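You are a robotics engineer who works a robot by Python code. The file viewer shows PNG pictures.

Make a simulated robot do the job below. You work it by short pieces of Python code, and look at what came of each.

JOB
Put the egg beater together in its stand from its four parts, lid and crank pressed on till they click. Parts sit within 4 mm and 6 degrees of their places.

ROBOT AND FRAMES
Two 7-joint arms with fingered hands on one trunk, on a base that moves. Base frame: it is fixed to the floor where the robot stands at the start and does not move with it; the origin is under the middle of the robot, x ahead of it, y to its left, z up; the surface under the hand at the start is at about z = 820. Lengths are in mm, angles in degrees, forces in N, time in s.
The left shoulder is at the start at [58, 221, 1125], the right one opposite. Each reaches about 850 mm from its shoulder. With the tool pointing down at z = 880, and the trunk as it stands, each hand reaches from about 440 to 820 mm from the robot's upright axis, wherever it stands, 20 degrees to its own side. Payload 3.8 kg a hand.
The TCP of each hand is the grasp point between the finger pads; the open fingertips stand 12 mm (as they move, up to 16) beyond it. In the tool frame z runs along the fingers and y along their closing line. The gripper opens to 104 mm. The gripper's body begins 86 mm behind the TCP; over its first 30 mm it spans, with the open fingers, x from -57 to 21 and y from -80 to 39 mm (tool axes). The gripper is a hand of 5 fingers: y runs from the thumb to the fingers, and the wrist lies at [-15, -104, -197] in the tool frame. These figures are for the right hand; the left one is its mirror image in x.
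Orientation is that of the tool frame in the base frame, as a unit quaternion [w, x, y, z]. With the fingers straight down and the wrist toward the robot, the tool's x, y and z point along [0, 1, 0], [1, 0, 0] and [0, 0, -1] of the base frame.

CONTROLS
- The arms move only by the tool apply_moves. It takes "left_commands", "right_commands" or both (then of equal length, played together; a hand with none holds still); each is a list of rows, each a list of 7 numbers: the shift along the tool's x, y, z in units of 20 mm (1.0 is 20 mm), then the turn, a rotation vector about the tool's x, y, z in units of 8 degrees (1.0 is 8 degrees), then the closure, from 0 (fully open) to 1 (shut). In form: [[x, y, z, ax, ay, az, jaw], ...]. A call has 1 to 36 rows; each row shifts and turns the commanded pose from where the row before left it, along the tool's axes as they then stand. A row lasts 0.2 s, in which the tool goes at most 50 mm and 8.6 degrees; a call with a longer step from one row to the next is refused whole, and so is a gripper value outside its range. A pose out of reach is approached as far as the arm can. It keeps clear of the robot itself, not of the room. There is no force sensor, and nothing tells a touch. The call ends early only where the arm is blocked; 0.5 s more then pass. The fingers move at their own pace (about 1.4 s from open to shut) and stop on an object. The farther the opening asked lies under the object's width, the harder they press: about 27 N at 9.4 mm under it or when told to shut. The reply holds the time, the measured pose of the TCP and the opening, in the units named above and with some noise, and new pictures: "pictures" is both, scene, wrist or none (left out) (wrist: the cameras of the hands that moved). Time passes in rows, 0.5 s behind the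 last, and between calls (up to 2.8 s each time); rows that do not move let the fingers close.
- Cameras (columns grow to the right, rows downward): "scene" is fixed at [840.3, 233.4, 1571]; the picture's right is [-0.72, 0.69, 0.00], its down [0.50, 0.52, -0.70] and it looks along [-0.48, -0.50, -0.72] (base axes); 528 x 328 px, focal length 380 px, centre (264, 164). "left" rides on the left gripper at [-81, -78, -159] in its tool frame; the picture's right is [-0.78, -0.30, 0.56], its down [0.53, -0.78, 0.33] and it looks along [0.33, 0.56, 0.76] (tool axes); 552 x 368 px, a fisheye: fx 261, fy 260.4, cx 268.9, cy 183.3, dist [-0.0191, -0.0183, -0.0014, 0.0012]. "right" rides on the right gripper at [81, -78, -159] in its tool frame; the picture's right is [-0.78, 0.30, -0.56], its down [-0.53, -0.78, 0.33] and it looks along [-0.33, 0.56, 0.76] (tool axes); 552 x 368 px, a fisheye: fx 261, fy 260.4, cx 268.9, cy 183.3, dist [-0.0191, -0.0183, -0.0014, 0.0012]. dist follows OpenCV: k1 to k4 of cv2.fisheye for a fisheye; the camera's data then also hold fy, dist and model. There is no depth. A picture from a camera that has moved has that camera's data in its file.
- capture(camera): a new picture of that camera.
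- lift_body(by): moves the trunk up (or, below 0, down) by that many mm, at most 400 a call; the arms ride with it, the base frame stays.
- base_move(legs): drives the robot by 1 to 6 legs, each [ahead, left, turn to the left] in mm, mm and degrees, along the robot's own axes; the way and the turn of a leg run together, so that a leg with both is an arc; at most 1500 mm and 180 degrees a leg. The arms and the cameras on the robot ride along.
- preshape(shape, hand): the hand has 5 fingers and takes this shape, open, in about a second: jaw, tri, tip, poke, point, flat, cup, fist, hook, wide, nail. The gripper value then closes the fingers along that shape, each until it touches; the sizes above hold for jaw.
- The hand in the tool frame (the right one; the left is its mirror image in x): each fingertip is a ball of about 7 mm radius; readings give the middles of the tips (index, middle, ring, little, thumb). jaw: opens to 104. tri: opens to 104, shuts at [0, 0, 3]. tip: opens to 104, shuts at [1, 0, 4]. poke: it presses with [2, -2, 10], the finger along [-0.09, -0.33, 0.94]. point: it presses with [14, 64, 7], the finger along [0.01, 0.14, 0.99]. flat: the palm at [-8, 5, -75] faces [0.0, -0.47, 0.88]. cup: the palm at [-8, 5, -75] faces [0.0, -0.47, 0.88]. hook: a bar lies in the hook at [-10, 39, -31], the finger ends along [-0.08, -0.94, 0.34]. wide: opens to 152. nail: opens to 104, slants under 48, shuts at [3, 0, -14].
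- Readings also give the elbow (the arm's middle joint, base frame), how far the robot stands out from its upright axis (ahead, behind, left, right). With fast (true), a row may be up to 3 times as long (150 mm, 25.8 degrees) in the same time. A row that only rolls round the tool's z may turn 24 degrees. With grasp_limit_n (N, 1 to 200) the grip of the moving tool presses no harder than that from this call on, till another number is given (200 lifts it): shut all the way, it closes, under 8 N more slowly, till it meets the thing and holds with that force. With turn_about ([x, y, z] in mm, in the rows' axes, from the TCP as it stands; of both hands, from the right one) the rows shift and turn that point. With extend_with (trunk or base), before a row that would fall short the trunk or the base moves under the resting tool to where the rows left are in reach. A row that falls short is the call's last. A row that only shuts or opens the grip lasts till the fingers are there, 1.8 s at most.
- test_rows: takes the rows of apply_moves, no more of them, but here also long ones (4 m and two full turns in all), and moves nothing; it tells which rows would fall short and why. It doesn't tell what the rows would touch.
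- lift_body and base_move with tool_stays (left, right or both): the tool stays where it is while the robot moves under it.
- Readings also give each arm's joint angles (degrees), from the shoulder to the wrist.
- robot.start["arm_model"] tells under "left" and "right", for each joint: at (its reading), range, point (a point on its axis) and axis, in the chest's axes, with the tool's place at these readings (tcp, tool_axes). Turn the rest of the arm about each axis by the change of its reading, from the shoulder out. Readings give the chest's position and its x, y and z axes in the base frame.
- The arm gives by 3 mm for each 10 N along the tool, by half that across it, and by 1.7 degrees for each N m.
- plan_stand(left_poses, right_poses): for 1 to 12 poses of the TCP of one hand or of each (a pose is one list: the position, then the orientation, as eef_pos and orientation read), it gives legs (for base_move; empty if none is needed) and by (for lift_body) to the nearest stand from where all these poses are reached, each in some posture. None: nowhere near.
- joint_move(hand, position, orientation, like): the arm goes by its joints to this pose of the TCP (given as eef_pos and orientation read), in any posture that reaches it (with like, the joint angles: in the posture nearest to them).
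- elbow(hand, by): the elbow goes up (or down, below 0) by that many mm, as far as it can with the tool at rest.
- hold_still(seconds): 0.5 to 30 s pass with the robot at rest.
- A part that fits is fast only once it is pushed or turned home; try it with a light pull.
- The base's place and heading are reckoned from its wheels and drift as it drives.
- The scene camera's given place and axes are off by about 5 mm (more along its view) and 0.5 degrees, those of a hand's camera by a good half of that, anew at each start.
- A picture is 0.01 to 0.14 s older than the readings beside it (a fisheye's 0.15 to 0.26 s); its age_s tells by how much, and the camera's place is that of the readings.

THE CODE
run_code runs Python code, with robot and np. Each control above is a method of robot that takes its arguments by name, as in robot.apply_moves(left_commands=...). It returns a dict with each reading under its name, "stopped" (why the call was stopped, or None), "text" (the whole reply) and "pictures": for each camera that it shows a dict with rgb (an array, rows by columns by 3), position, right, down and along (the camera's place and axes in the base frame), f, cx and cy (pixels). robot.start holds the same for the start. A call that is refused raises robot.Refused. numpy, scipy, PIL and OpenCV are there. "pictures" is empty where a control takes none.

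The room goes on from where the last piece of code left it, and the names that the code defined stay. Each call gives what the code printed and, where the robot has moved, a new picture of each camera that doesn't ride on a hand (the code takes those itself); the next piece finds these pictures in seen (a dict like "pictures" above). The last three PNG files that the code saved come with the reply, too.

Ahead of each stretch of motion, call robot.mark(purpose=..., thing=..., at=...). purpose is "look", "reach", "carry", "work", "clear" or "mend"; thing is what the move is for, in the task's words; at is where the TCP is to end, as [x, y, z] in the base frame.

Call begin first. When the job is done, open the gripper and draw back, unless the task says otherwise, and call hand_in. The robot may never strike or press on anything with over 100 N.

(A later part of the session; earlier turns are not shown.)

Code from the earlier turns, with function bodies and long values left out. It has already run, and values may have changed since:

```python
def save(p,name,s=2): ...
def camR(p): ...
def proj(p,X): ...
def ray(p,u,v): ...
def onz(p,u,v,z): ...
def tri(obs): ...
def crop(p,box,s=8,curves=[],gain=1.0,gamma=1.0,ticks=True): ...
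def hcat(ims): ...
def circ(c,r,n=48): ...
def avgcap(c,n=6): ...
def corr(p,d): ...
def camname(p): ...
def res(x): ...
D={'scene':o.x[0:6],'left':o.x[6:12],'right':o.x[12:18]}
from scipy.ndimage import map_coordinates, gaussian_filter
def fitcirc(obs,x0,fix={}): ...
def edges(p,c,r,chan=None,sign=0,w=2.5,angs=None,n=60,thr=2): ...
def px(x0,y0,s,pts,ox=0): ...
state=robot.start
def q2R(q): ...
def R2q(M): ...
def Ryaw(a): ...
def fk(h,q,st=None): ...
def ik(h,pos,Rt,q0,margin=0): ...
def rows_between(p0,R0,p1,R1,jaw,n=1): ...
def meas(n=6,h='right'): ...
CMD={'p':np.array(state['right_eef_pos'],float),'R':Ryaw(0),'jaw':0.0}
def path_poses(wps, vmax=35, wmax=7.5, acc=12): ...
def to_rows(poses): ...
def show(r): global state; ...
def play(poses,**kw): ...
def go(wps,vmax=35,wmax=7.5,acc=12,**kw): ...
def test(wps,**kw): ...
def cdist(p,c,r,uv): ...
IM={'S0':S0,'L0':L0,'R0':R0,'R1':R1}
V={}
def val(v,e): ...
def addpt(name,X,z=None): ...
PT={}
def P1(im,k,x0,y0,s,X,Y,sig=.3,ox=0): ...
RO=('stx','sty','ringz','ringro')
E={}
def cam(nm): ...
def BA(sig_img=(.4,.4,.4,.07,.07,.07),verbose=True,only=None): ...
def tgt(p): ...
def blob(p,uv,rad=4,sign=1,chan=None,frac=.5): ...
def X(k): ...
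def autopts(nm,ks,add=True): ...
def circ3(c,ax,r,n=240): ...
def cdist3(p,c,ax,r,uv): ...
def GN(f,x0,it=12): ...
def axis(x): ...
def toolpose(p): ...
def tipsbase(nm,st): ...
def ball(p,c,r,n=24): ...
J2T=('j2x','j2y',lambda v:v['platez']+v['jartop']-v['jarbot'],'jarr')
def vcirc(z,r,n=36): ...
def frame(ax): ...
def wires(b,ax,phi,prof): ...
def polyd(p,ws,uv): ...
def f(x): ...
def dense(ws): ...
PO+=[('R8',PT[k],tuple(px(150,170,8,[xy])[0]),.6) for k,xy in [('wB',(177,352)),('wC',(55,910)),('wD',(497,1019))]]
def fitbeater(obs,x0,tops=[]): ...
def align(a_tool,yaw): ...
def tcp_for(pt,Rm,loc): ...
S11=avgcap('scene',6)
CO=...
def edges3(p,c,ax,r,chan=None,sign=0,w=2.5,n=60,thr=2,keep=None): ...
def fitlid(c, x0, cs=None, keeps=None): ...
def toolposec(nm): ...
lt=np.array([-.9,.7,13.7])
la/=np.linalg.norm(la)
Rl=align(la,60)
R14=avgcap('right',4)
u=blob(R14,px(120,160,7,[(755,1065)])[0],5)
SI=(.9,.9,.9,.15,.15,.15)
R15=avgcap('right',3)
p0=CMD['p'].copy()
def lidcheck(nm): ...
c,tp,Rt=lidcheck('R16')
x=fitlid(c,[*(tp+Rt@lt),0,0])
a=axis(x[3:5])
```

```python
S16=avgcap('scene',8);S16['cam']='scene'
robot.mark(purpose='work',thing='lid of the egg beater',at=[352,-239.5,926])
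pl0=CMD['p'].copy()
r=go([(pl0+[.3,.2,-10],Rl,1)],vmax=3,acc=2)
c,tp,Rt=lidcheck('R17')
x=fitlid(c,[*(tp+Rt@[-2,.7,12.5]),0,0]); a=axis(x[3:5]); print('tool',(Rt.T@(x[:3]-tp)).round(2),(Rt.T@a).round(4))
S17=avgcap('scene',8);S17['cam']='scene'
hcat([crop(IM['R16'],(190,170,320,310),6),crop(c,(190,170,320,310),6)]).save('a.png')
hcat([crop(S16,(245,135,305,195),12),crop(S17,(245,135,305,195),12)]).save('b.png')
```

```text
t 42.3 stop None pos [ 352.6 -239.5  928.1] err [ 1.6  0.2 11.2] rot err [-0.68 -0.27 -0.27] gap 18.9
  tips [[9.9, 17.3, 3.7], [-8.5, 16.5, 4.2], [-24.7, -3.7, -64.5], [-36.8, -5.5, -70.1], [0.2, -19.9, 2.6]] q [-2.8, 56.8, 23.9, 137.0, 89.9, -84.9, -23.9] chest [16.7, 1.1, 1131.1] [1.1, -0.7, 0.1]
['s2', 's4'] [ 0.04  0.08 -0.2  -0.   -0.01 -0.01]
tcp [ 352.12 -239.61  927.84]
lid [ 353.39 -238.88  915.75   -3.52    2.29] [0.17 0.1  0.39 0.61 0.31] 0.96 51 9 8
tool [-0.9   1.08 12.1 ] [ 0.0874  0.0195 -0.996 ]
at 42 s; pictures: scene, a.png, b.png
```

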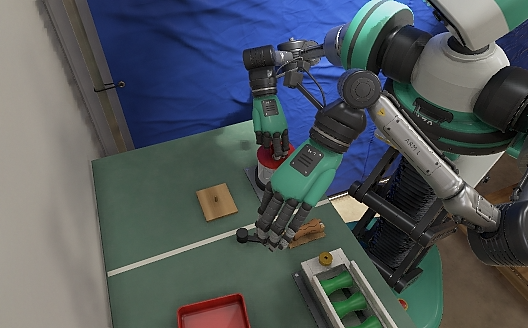

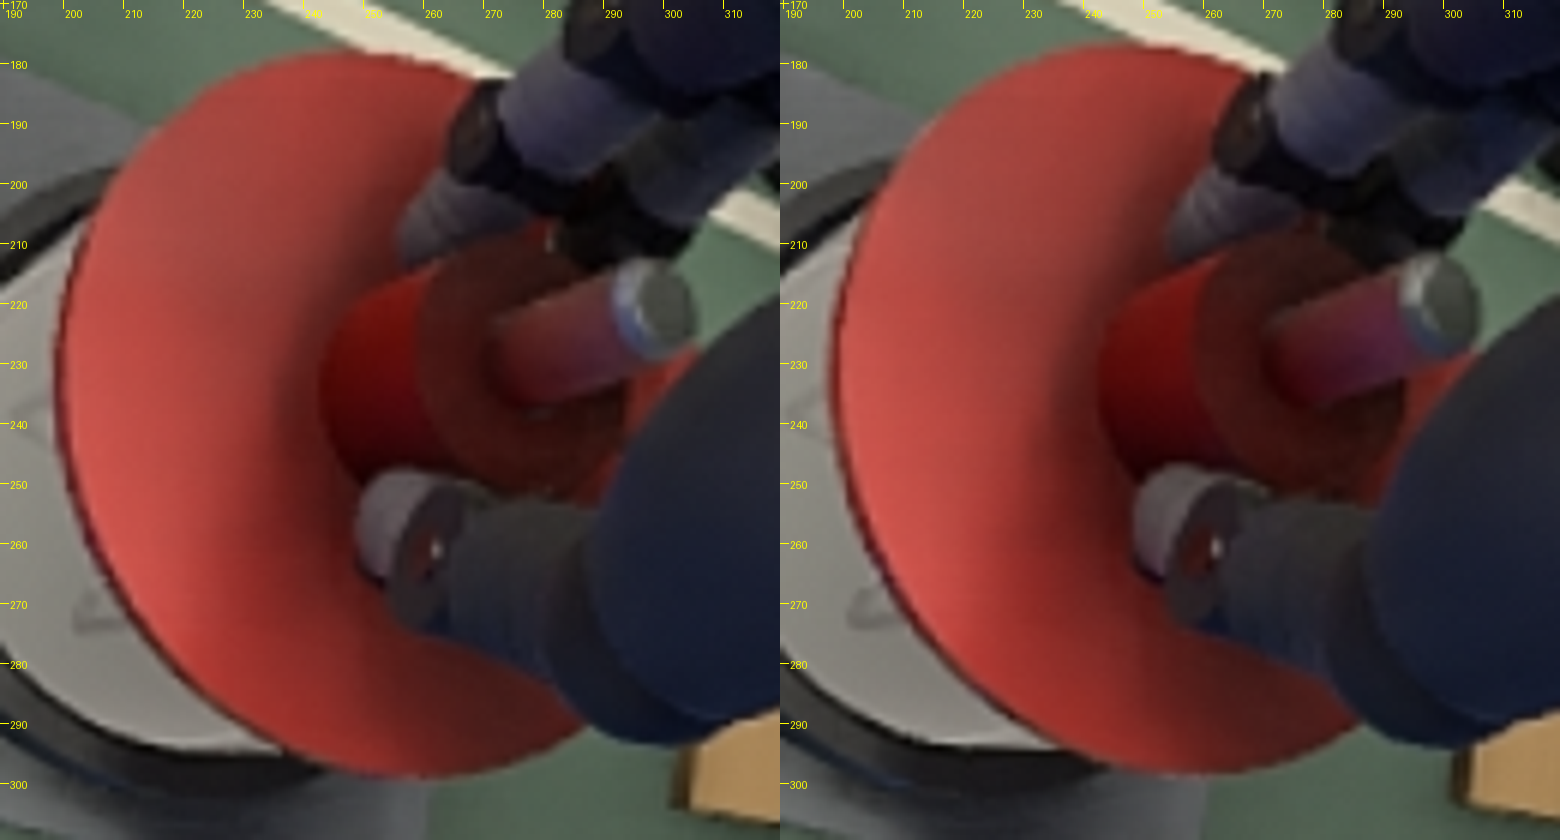

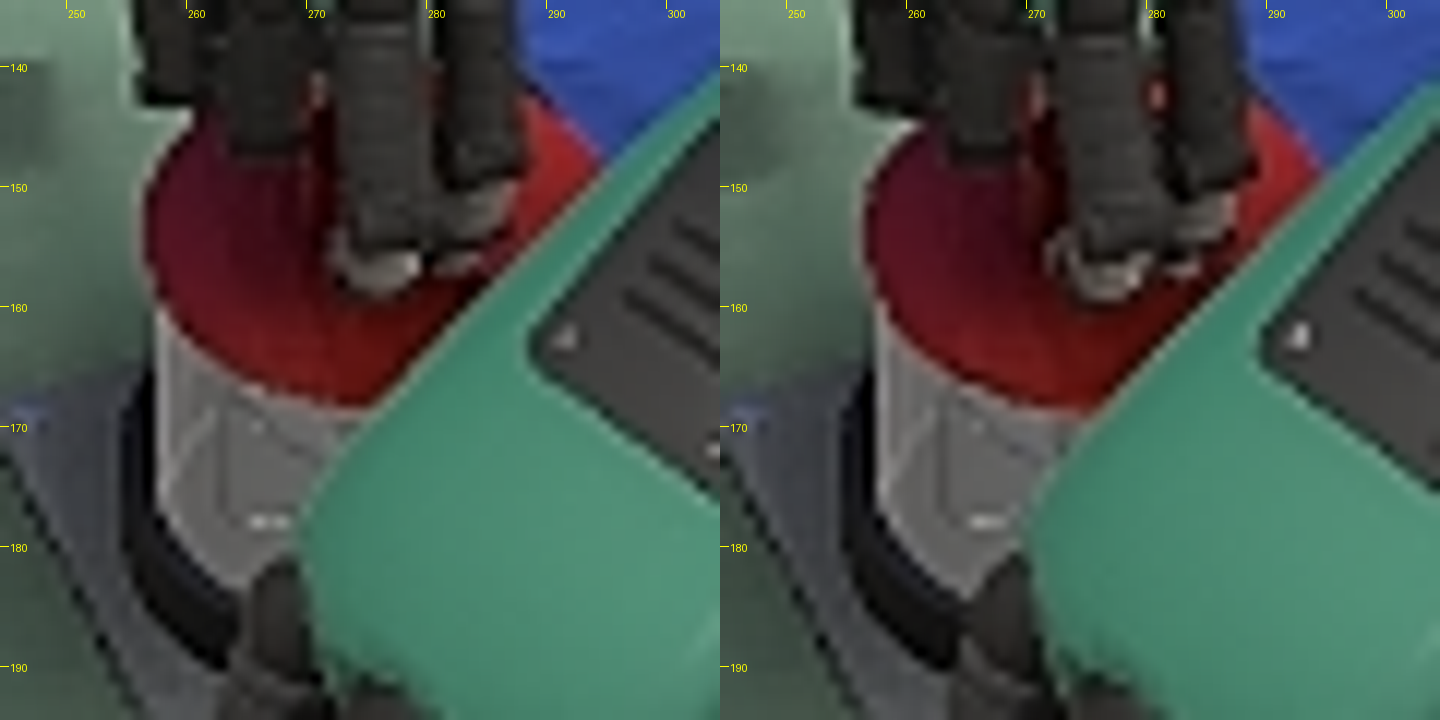

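```python
r=go([(pl0+[.3,.2,8],Rl,1)],vmax=6,acc=3)
c,tp,Rt=lidcheck('R18')
S18=avgcap('scene',8);S18['cam']='scene'
hcat([crop(IM['R17'],(160,170,320,310),5),crop(c,(160,170,320,310),5)]).save('a.png')
hcat([crop(S17,(245,135,305,195),12),crop(S18,(245,135,305,195),12)]).save('b.png')
```

```text
t 43.4 stop None pos [ 351.5 -239.3  932.6] err [ 0.5  0.4 -2.3] rot err [-0.15 -0.06 -0.13] gap 18.8
  tips [[10.8, 17.5, 3.1], [-8.5, 16.5, 4.2], [-24.7, -3.7, -64.5], [-36.8, -5.5, -70.1], [0.2, -19.9, 2.6]] q [-2.1, 57.0, 24.6, 137.1, 91.2, -85.7, -23.3] chest [19.1, -0.4, 1130.2] [0.9, -0.7, 0.1]
['s2', 's4'] [-0.38  0.63  0.63 -0.07 -0.04 -0.07]
tcp [ 351.26 -240.15  932.1 ]
at 43 s; pictures: scene, a.png, b.png
```

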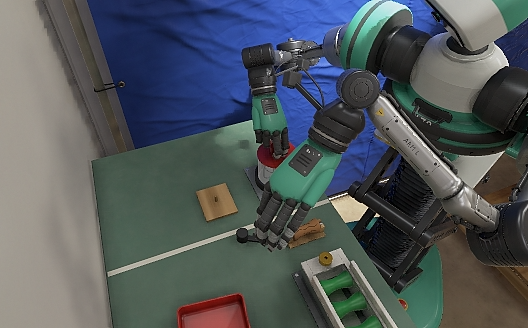

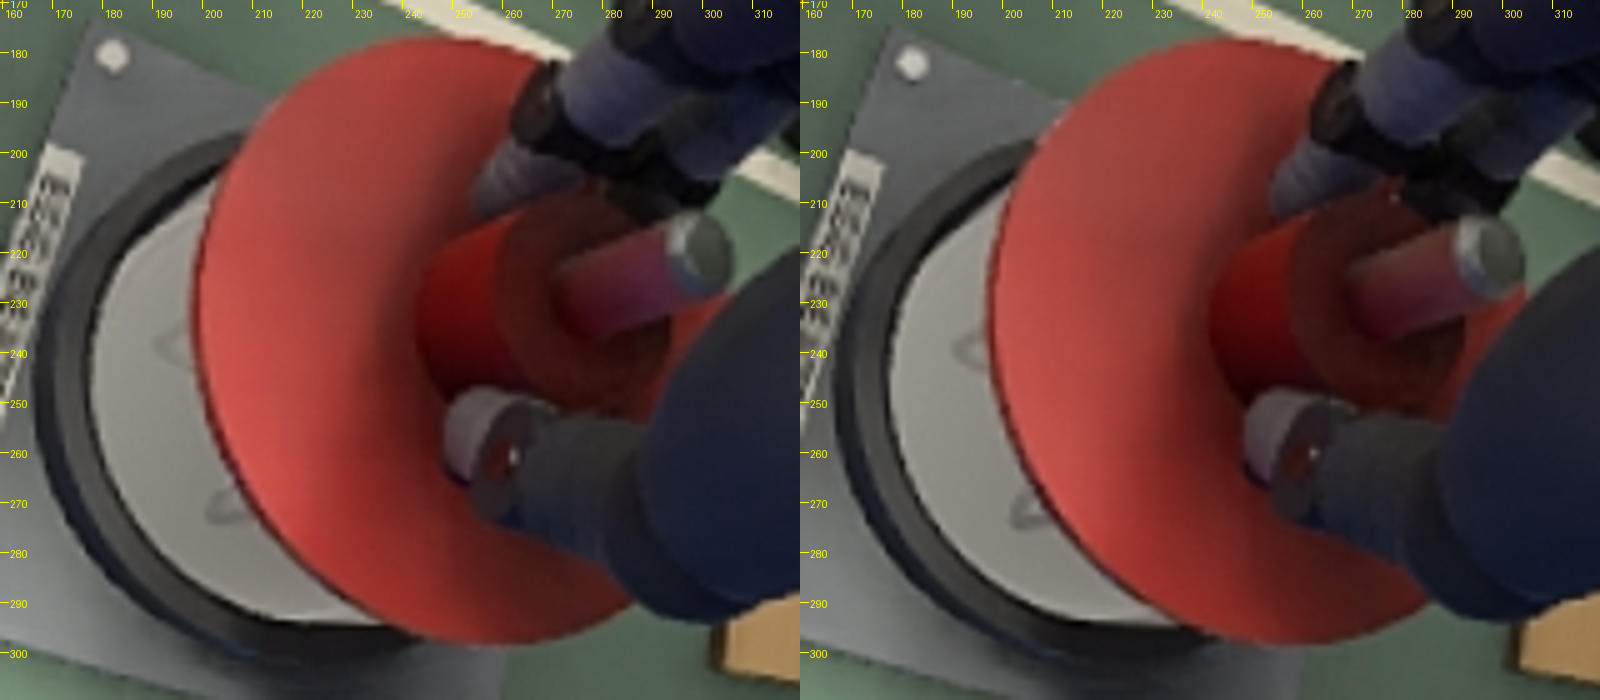

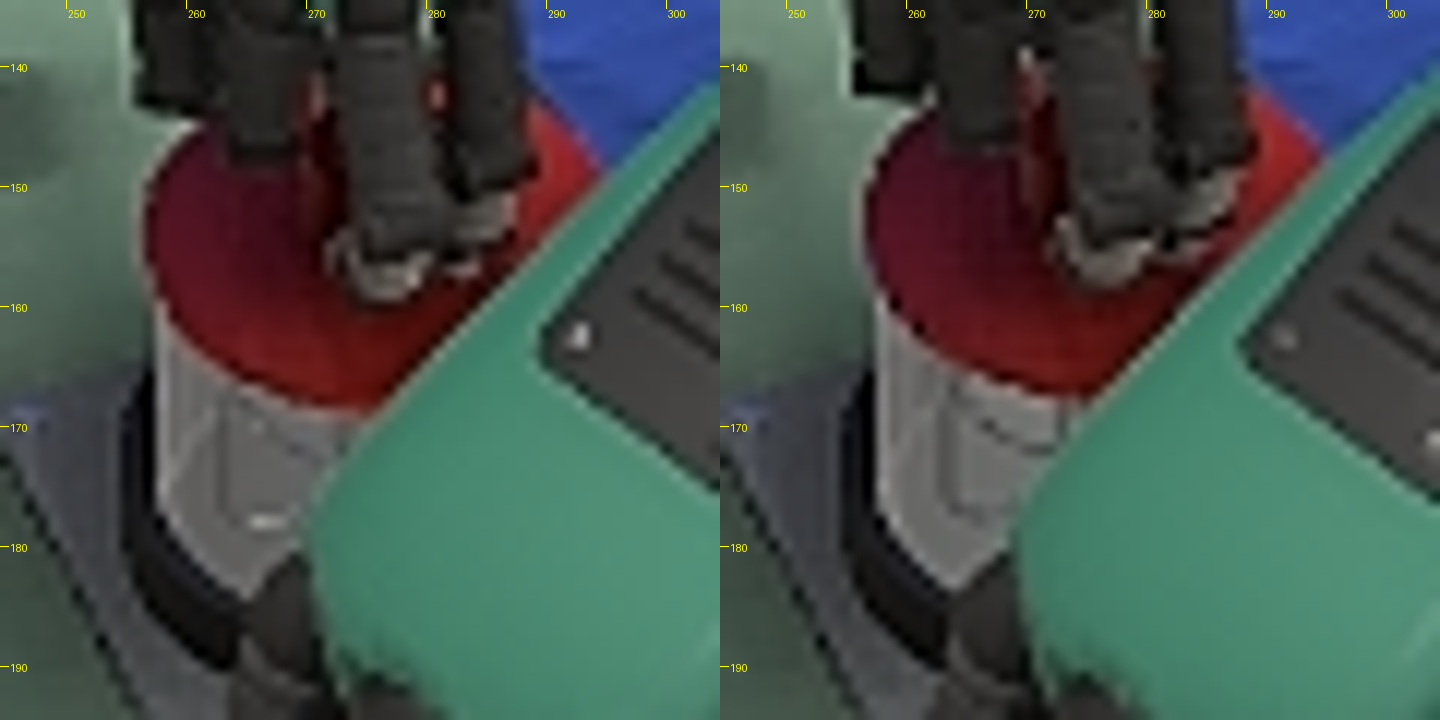

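```python
def shift(pa,pb,box,chan=None):
    ga=pa['rgb'].astype(float);gb=pb['rgb'].astype(float)
    ga=ga.mean(2) if chan is None else ga@np.array(chan,float); gb=gb.mean(2) if chan is None else gb@np.array(chan,float)
    x0,y0,x1,y1=box; yy,xx=np.mgrid[y0:y1,x0:x1]; A=ga[y0:y1,x0:x1]; A=(A-A.mean())/A.std(); best=(-2,0,0)
    from scipy.ndimage import spline_filter
    gf=spline_filter(gb)
    for dx in np.arange(-4,4.01,.1):
        for dy in np.arange(-3,3.01,.1):
            B=map_coordinates(gf,[yy+dy,xx+dx],order=3,prefilter=False); s=(A*(B-B.mean())).mean()/B.std()
            if s>best[0]: best=(s,dx,dy)
    return np.round(best,2)
for a_,b_ in (('R16','R17'),('R17','R18')):
    print(a_,b_)
    for nm,box,ch in [('shaft top',(288,210,308,231),[0,1,0]),('boss base',(238,215,256,245),[1,0,0]),('boss top',(254,212,268,245),[1,0,0]),('lid edge',(192,182,235,232),[1,-1,0]),('wire1',(188,233,197,246),None),('wire2',(199,267,207,278),None),('screw',(176,175,190,188),None)]:
        print('  ',nm,shift(IM[a_],IM[b_],box,ch))
for a_,b_ in ((S16,S17),(S17,S18)):
    print('scene lid',shift(a_,b_,(254,146,272,170),[1,-1,0]),'wires',shift(a_,b_,(260,169,269,180)))
hcat([crop(IM[n],(235,200,315,260),7,gamma=.6) for n in ('R16','R17','R18')]).save('a.png')
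hcat([crop(IM[n],(172,205,232,300),8,gain=1.3,gamma=2) for n in ('R16','R17','R18')]).save('b.png')
```

```text
R16 R17
   shaft top [ 0.88  0.6  -1.3 ]
   boss base [ 0.99 -0.9  -0.5 ]
   boss top [ 0.98 -0.6  -0.8 ]
   lid edge [ 1.  -0.7 -1.1]
   wire1 [ 0.98 -0.9  -0.6 ]
   wire2 [ 0.96 -0.8  -0.5 ]
   screw [ 0.97 -1.1  -1.6 ]
R17 R18
   shaft top [ 0.93 -1.9   0.7 ]
   boss base [ 0.99 -0.6   0.2 ]
   boss top [ 0.98 -1.5   0.3 ]
   lid edge [ 1.  -1.1  0.6]
   wire1 [ 0.95 -0.5   0.9 ]
   wire2 [0.88 0.2  0.9 ]
   screw [0.99 0.1  1.5 ]
scene lid [1.  0.  0.3] wires [0.96 0.   0.  ]
scene lid [ 1.   0.1 -1.1] wires [ 0.38  0.2  -1.5 ]
at 43 s; pictures: a.png, b.png
```

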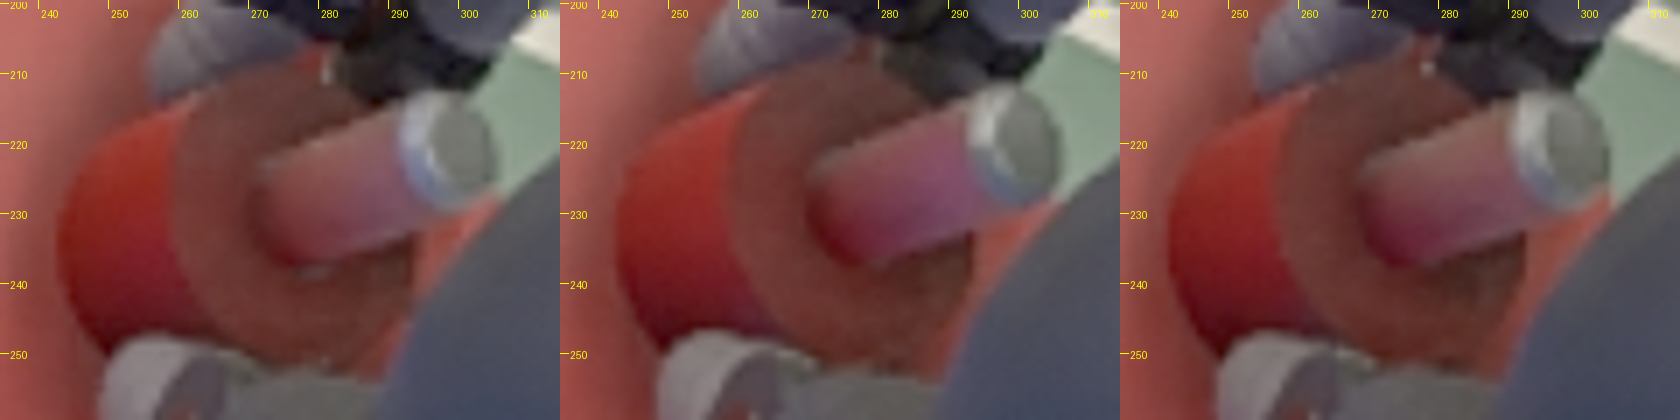

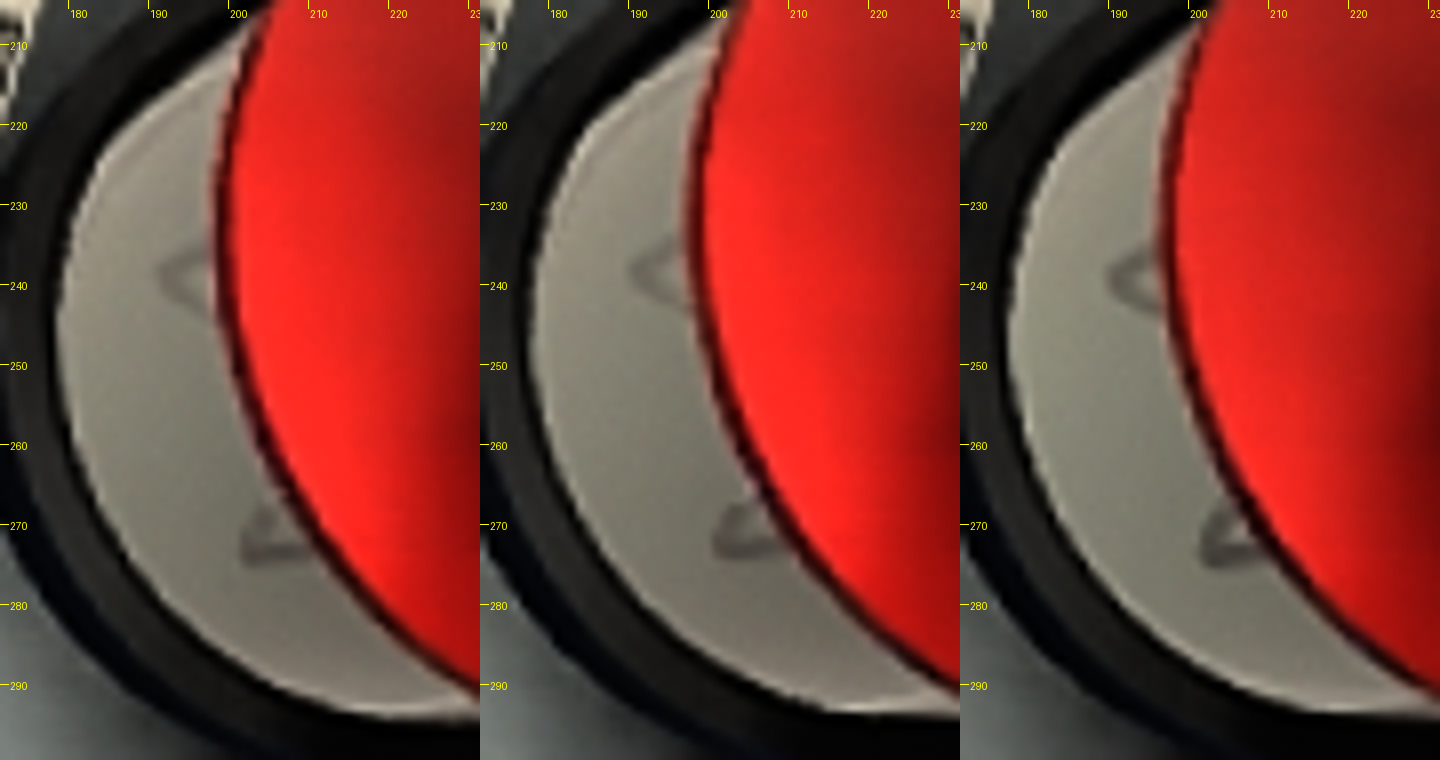

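```python
r=go([(pl0+[.3,.2,-3],Rl,1)],vmax=5,acc=3)
robot.mark(purpose='clear',thing='lid of the egg beater',at=[352,-239,990])
p0=CMD['p'].copy()
r=play([(p0+[0,0,3],CMD['R'],.7),(p0+[0,0,5],CMD['R'],.45),(p0+[0,0,6],CMD['R'],.45)])
BA(sig_img=SI,verbose=False,only=['hubx','huby','hubz','knobx','knoby','j2x','j2y','jarbot'])
hp=np.array([V['hubx'],V['huby'],0]); yawc=np.degrees(np.arctan2(V['knoby']-V['huby'],V['knobx']-V['hubx']))-90; print(yawc)
robot.mark(purpose='reach',thing='crank of the egg beater',at=[float(hp[0]),float(hp[1]),837])
OFF=np.array([.5,.4,.2])
wps=[(p0+[0,0,48],CMD['R'],.45),(p0+[20,9,72],Ryaw(58),.47),((450,-197,975),Ryaw(48),.5),(tgt(hp+[-6,-3,895]),Ryaw(yawc),.5),(tgt(hp+[0,0,865]),Ryaw(yawc),.5),(tgt(hp+[0,0,837]),Ryaw(yawc),.5)]
test(wps,vmax=30,acc=8)
r=go(wps,vmax=30,acc=8)
R19=avgcap('right',4); R19['cam']='right'; IM['R19']=R19; st19=state
c=cam('R19'); tp,Rt=toolpose(R19); print(tp)
tb=tipsbase('R19',st19)
crop(c,(175,160,320,300),9,[circ(X('hub'),13.4,36),[X('knob')]]+[ball(c,tb[i],7) for i in (0,1,4)],gamma=.7).save('a.png')
S19=avgcap('scene',6);S19['cam']='scene';IM['S19']=S19
crop(cam('S19'),(245,115,305,195),12,[[X('top2')],circ([V['j2x'],V['j2y'],915],50.3)]).save('b.png')
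crop(c,(0,0,552,368),3,ticks=False).save('c.png')
```

```text
t 44.3 stop None pos [ 351.6 -240.3  929.1] err [ 0.6 -0.6  5.2] rot err [-0.1  -0.31 -0.13] gap 18.9
  tips [[10.8, 17.5, 3.1], [-8.5, 16.5, 4.2], [-24.7, -3.7, -64.5], [-36.8, -5.5, -70.1], [0.2, -19.9, 2.6]] q [-3.0, 56.3, 24.3, 137.0, 90.2, -85.1, -24.2] chest [19.0, 0.5, 1131.5] [1.0, -0.7, 0.1]
t 45.3 stop None pos [ 352.6 -238.8  929.8] err [ 1.6  0.9 -0.1] rot err [-0.15 -0.06  0.09] gap 40.4
  tips [[10.0, 27.8, 4.4], [-7.8, 27.5, 4.1], [-25.3, -5.1, -63.4], [-37.1, -6.4, -68.8], [-1.2, -30.4, 3.3]] q [-2.5, 56.7, 24.1, 137.0, 90.6, -85.3, -23.8] chest [19.4, 0.9, 1131.2] [1.0, -0.7, 0.1]
rms 0.71 max 3.6
hubx 537.6±1.3, huby -160.5±1.2, hubz 842.0±2.0, knobx 506.9±1.3, knoby -121.3±1.3, j2x 353.5±1.1, j2y -238.9±1.1, jarbot 821.8±2.2
38.06384686007644
15 every row is in reach
right fingertips at the last pose, as now bent (base frame): [[558.0, -133.0, 832.0], [569.0, -147.0, 833.0], [548.0, -184.0, 898.0], [554.0, -194.0, 904.0], [510.0, -182.0, 834.0]]
t 48.9 stop None pos [ 538.2 -161.3  835.2] err [ 1.1 -0.4 -1.6] rot err [0.2  0.16 0.34] gap 53.1
  tips [[8.7, 33.7, 4.1], [-8.1, 33.5, 4.4], [-24.0, -6.4, -55.0], [-35.5, -9.3, -61.8], [0.3, -33.8, 2.3]] q [45.1, 46.8, -37.8, 106.6, 58.2, -67.6, 0.8] chest [18.3, -0.6, 1132.5] [1.0, -0.7, 0.1]
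[ 538.17671798 -161.30412465  837.573362  ]
at 49 s; pictures: scene, a.png, b.png, c.png
```

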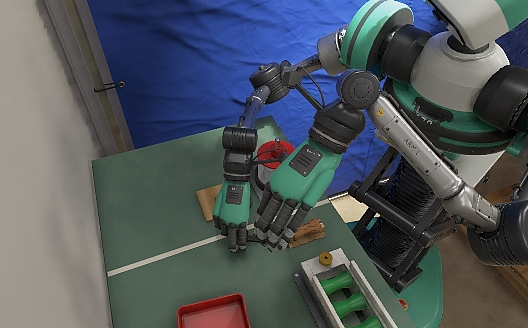

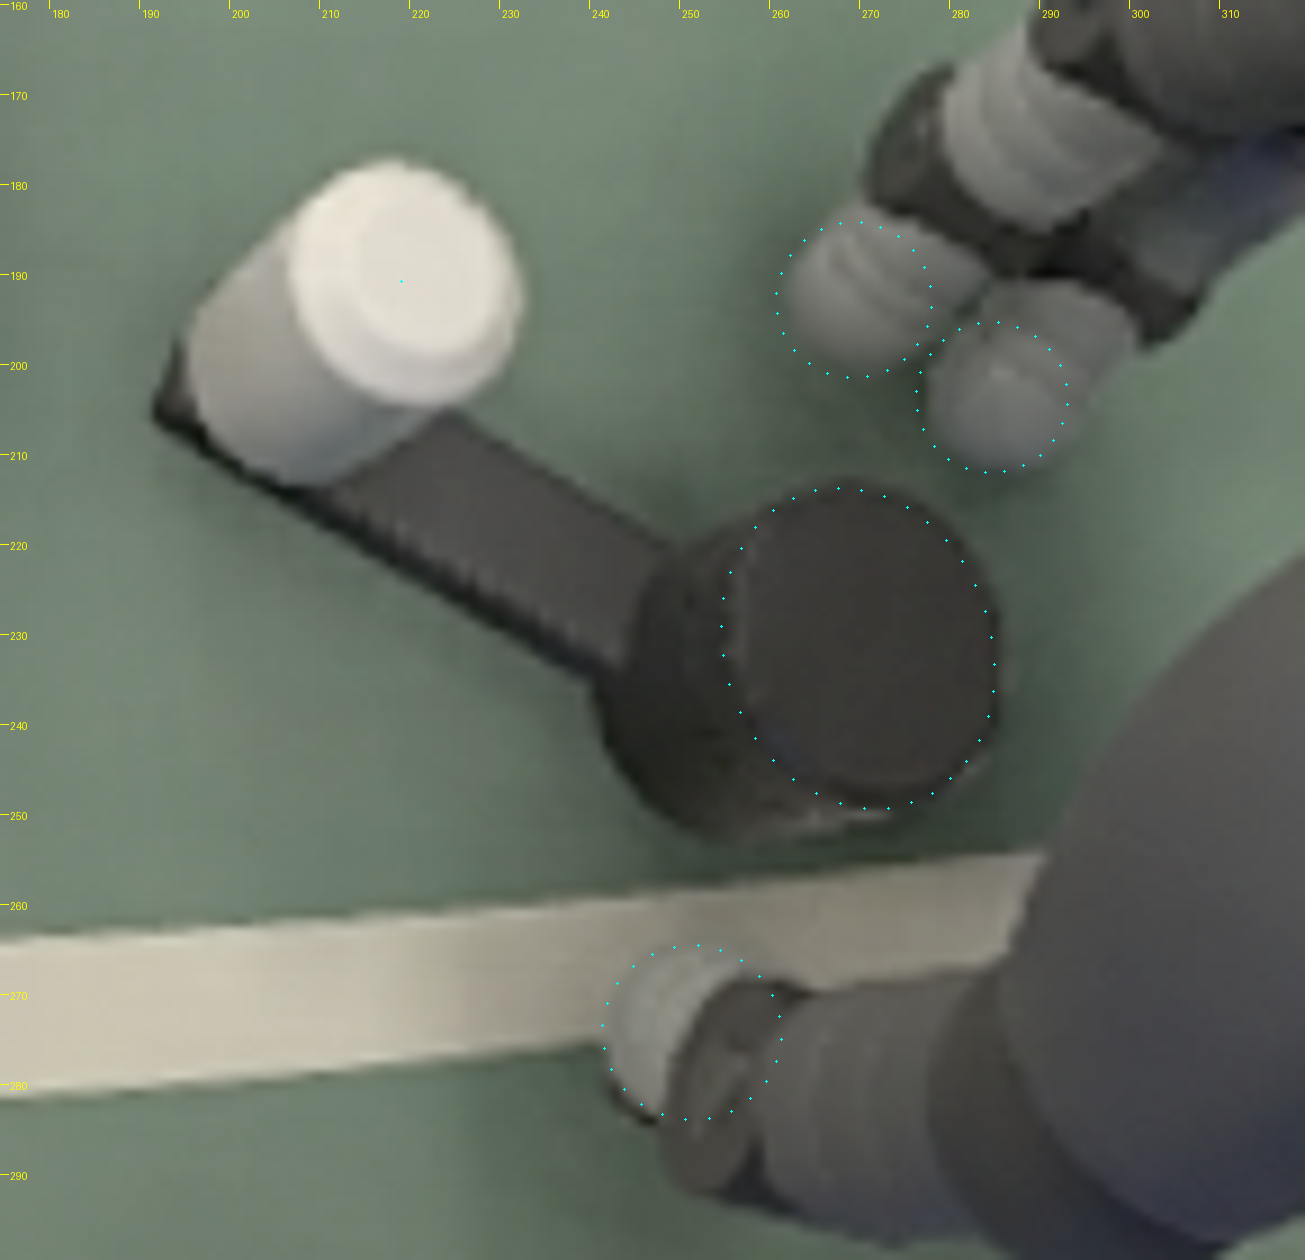

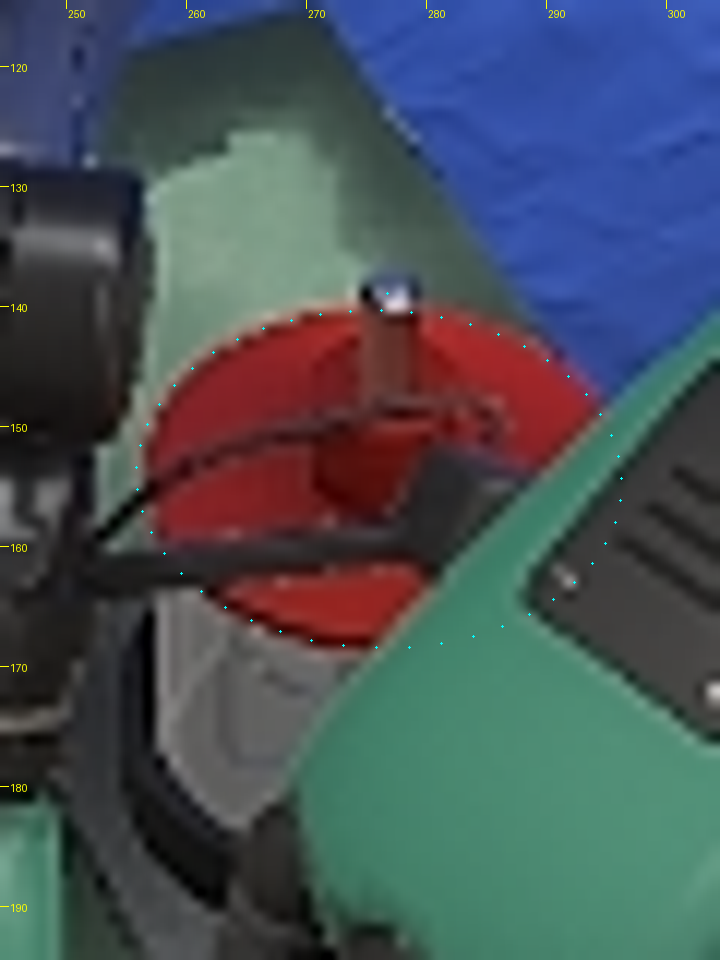

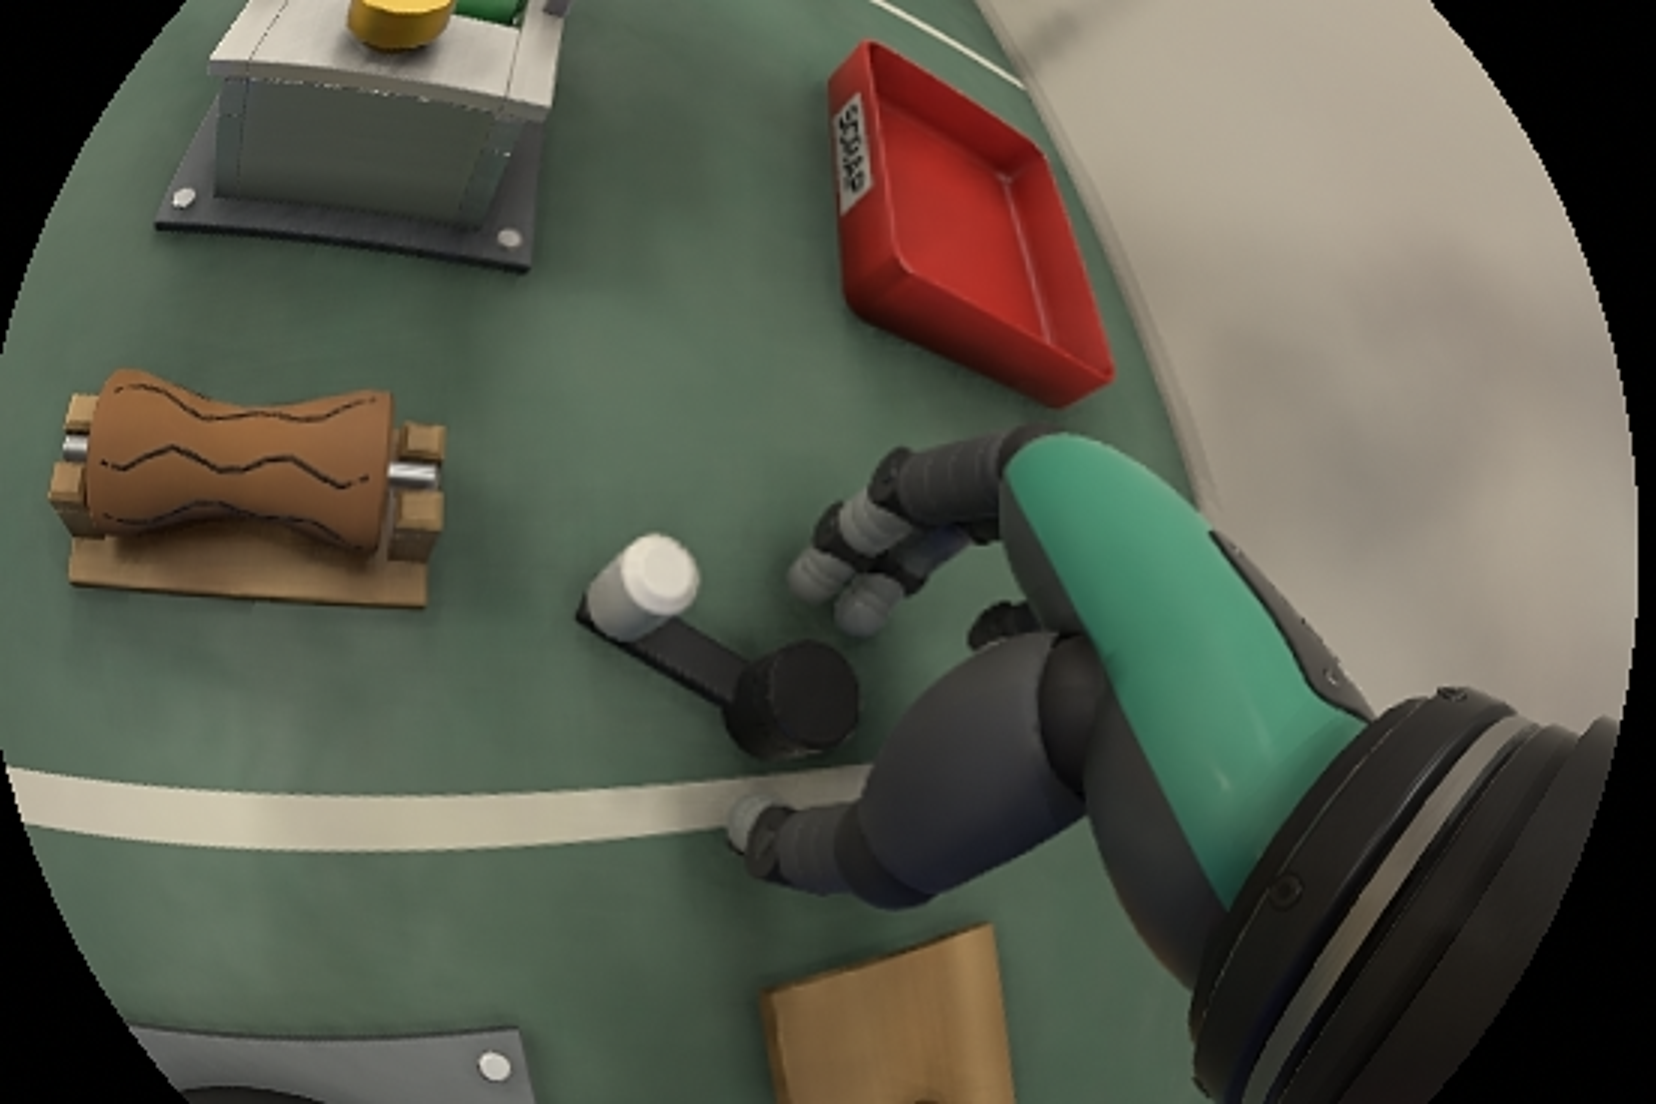

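```python
def rededge(p,cols,y0,y1):
    g=p['rgb'].astype(float); out=[]
    for x in cols:
        v=g[y0:y1,x,1]; out.append(v.round(0))
    return np.array(out)
for nm,p in (('S16',S16),('S17',S17),('S18',S18),('S19',S19)):
    print(nm,rededge(p,[268,271,273],164,173).tolist())
print('shaft top S11->S19',shift(S11,S19,(272,134,282,141)))
hcat([crop(p,(252,130,292,190),10) for p in (S11,S16,S17,S19)]).save('a.png')
crop(R19,(185,170,295,260),13,gamma=.5,gain=1.1).save('b.png')
```

```text
S16 [[21.0, 26.0, 32.0, 56.0, 109.0, 102.0, 104.0, 90.0, 94.0], [22.0, 25.0, 24.0, 21.0, 51.0, 112.0, 103.0, 103.0, 100.0], [21.0, 20.0, 20.0, 22.0, 19.0, 110.0, 83.0, 100.0, 126.0]]
S17 [[23.0, 29.0, 29.0, 15.0, 102.0, 104.0, 102.0, 90.0, 95.0], [26.0, 28.0, 27.0, 29.0, 21.0, 115.0, 106.0, 105.0, 101.0], [18.0, 19.0, 21.0, 19.0, 26.0, 85.0, 82.0, 86.0, 79.0]]
S18 [[26.0, 27.0, 6.0, 115.0, 116.0, 115.0, 113.0, 78.0, 114.0], [21.0, 29.0, 24.0, 11.0, 135.0, 118.0, 117.0, 122.0, 77.0], [17.0, 28.0, 25.0, 19.0, 71.0, 78.0, 77.0, 91.0, 117.0]]
S19 [[39.0, 41.0, 47.0, 9.0, 101.0, 104.0, 104.0, 83.0, 86.0], [38.0, 37.0, 43.0, 36.0, 8.0, 116.0, 104.0, 104.0, 100.0], [38.0, 37.0, 38.0, 49.0, 8.0, 95.0, 79.0, 83.0, 115.0]]
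shaft top S11->S19 [ 0.55  0.3  -0.3 ]
at 49 s; pictures: a.png, b.png
```

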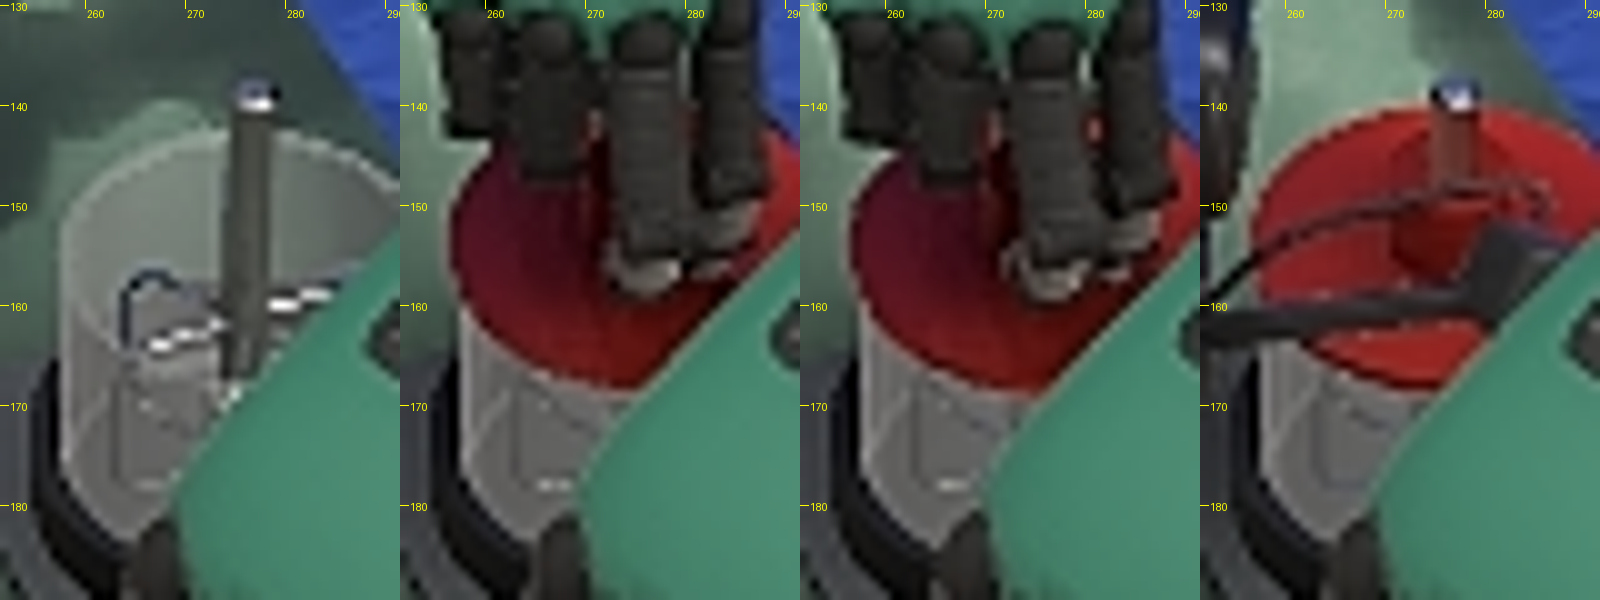

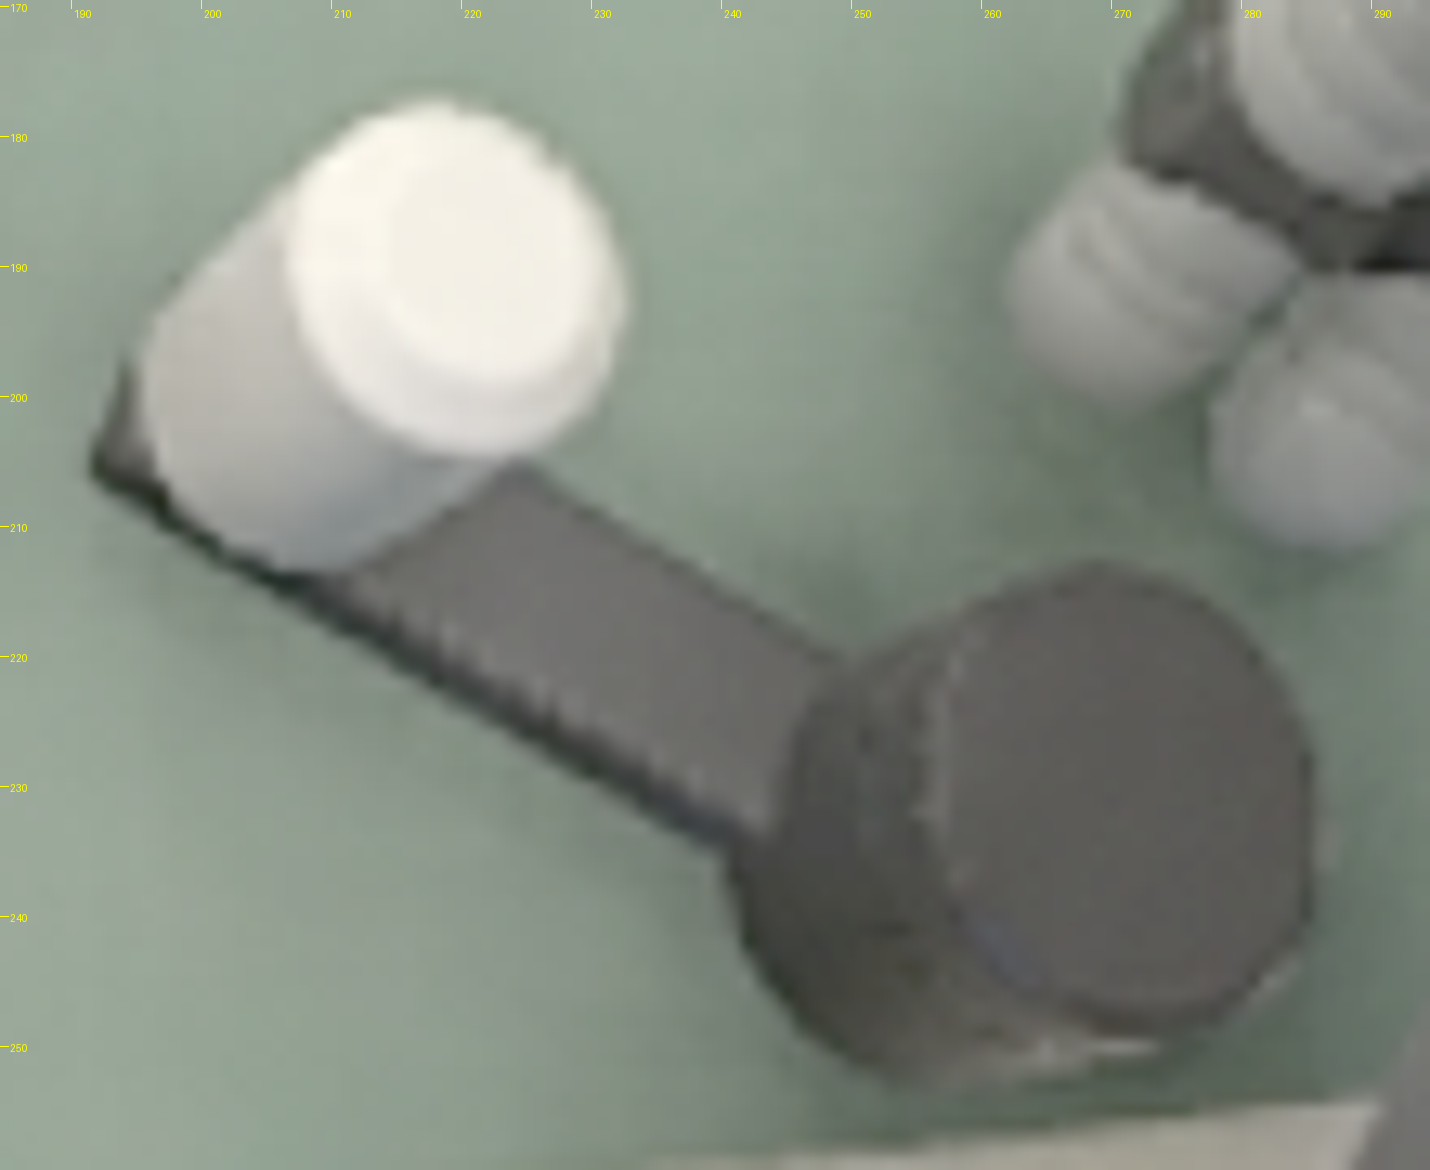

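```python
kt=px(185,170,13,[(440,101),(350,135),(290,240),(320,370),(400,440),(490,456),(570,425),(630,300),(590,195),(520,128)])
kb=px(185,170,13,[(150,335),(139,400),(170,495),(240,555),(310,572)])
ht=px(185,170,13,[(1100,563),(1200,590),(1280,675),(1315,800),(1305,930),(1250,1000),(945,690),(925,800),(955,915),(1130,1035)])
hb=px(185,170,13,[(728,870),(755,960),(820,1040),(900,1085)])
V.update(kr=9.5,kz=850,armz=826,hubb=821)
KT=('knobx','knoby','kz','kr');KB=('knobx','knoby','armz','kr');HT=('hubx','huby','hubz','hubr');HBo=('hubx','huby','hubb','hubr')
CO+=[('R19',KT,kt,.4),('R19',KB,kb,.4),('R19',HT,ht,.5),('R19',HBo,hb,.4)]
CO+=[('R6',HBo,px(165,115,14,[(392,730),(430,800),(500,838),(570,835)]),.4),('R6',KB,px(165,115,14,[(155,310),(185,375),(240,398)]),.4),('R1',HBo,px(175,15,9,[(297,370),(335,412),(385,422)]),.4)]
u=blob(R19,(164.4,355.3),7); PO.append(('R19',PT['s1'],tuple(u),.3)); P1('R19','wB',0,0,3,772,992,.8); P1('R19','wA',0,0,3,992,925,.8)
BA(sig_img=SI,verbose=False,only=['hubx','huby','hubz','hubb','hubr','knobx','knoby','knobz','kr','kz','armz','top2x','top2y','top2z']); print(E['R19'].round(2))
tp,Rt=toolposec('R19'); print('tcp',tp,'hub in tool',Rt.T@(X('hub')-tp))
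dxy=np.r_[(X('hub')-tp)[:2],0]
r=play([(CMD['p']+dxy,CMD['R'],.6),(CMD['p']+dxy,CMD['R'],1.0)],grasp_limit_n=24)
R20=avgcap('right',4); R20['cam']='right'; IM['R20']=R20; st20=state
c=cam('R20')
crop(c,(180,165,310,280),10,[circ(val(V,e_)[:3],val(V,e_)[3],30) for e_ in (KT,KB,HT,HBo)],gamma=.6).save('a.png')
```

```text
rms 0.7 max 3.6
hubx 537.8±1.2, huby -160.7±1.2, hubz 842.4±2.0, hubb 819.9±2.0, hubr 13.7±0.1, knobx 506.9±1.2, knoby -121.6±1.2, knobz 852.5±2.0, kr 9.1±0.1, kz 852.3±2.1, armz 829.2±2.1, top2x 353.2±1.1, top2y -238.8±1.1, top2z 965.0±2.0
[-0.34  0.04 -0.09 -0.01 -0.02  0.03]
tcp [ 537.78524229 -161.19314612  837.38671301] hub in tool [ 0.41121966  0.34143518 -4.97799711]
t 51.2 stop None pos [ 537.8 -160.8  835.2] err [ 0.6 -0.4 -1.6] rot err [0.2  0.16 0.34] gap 18.3
  tips [[9.0, 16.6, 4.0], [-9.2, 16.3, 4.1], [-24.5, -6.8, -61.4], [-36.4, -7.0, -66.0], [-0.4, -16.2, 2.4]] q [45.1, 46.8, -37.8, 106.7, 58.1, -67.7, 0.9] chest [18.3, -0.6, 1132.4] [1.0, -0.7, 0.1]
at 51 s; pictures: scene, a.png
```

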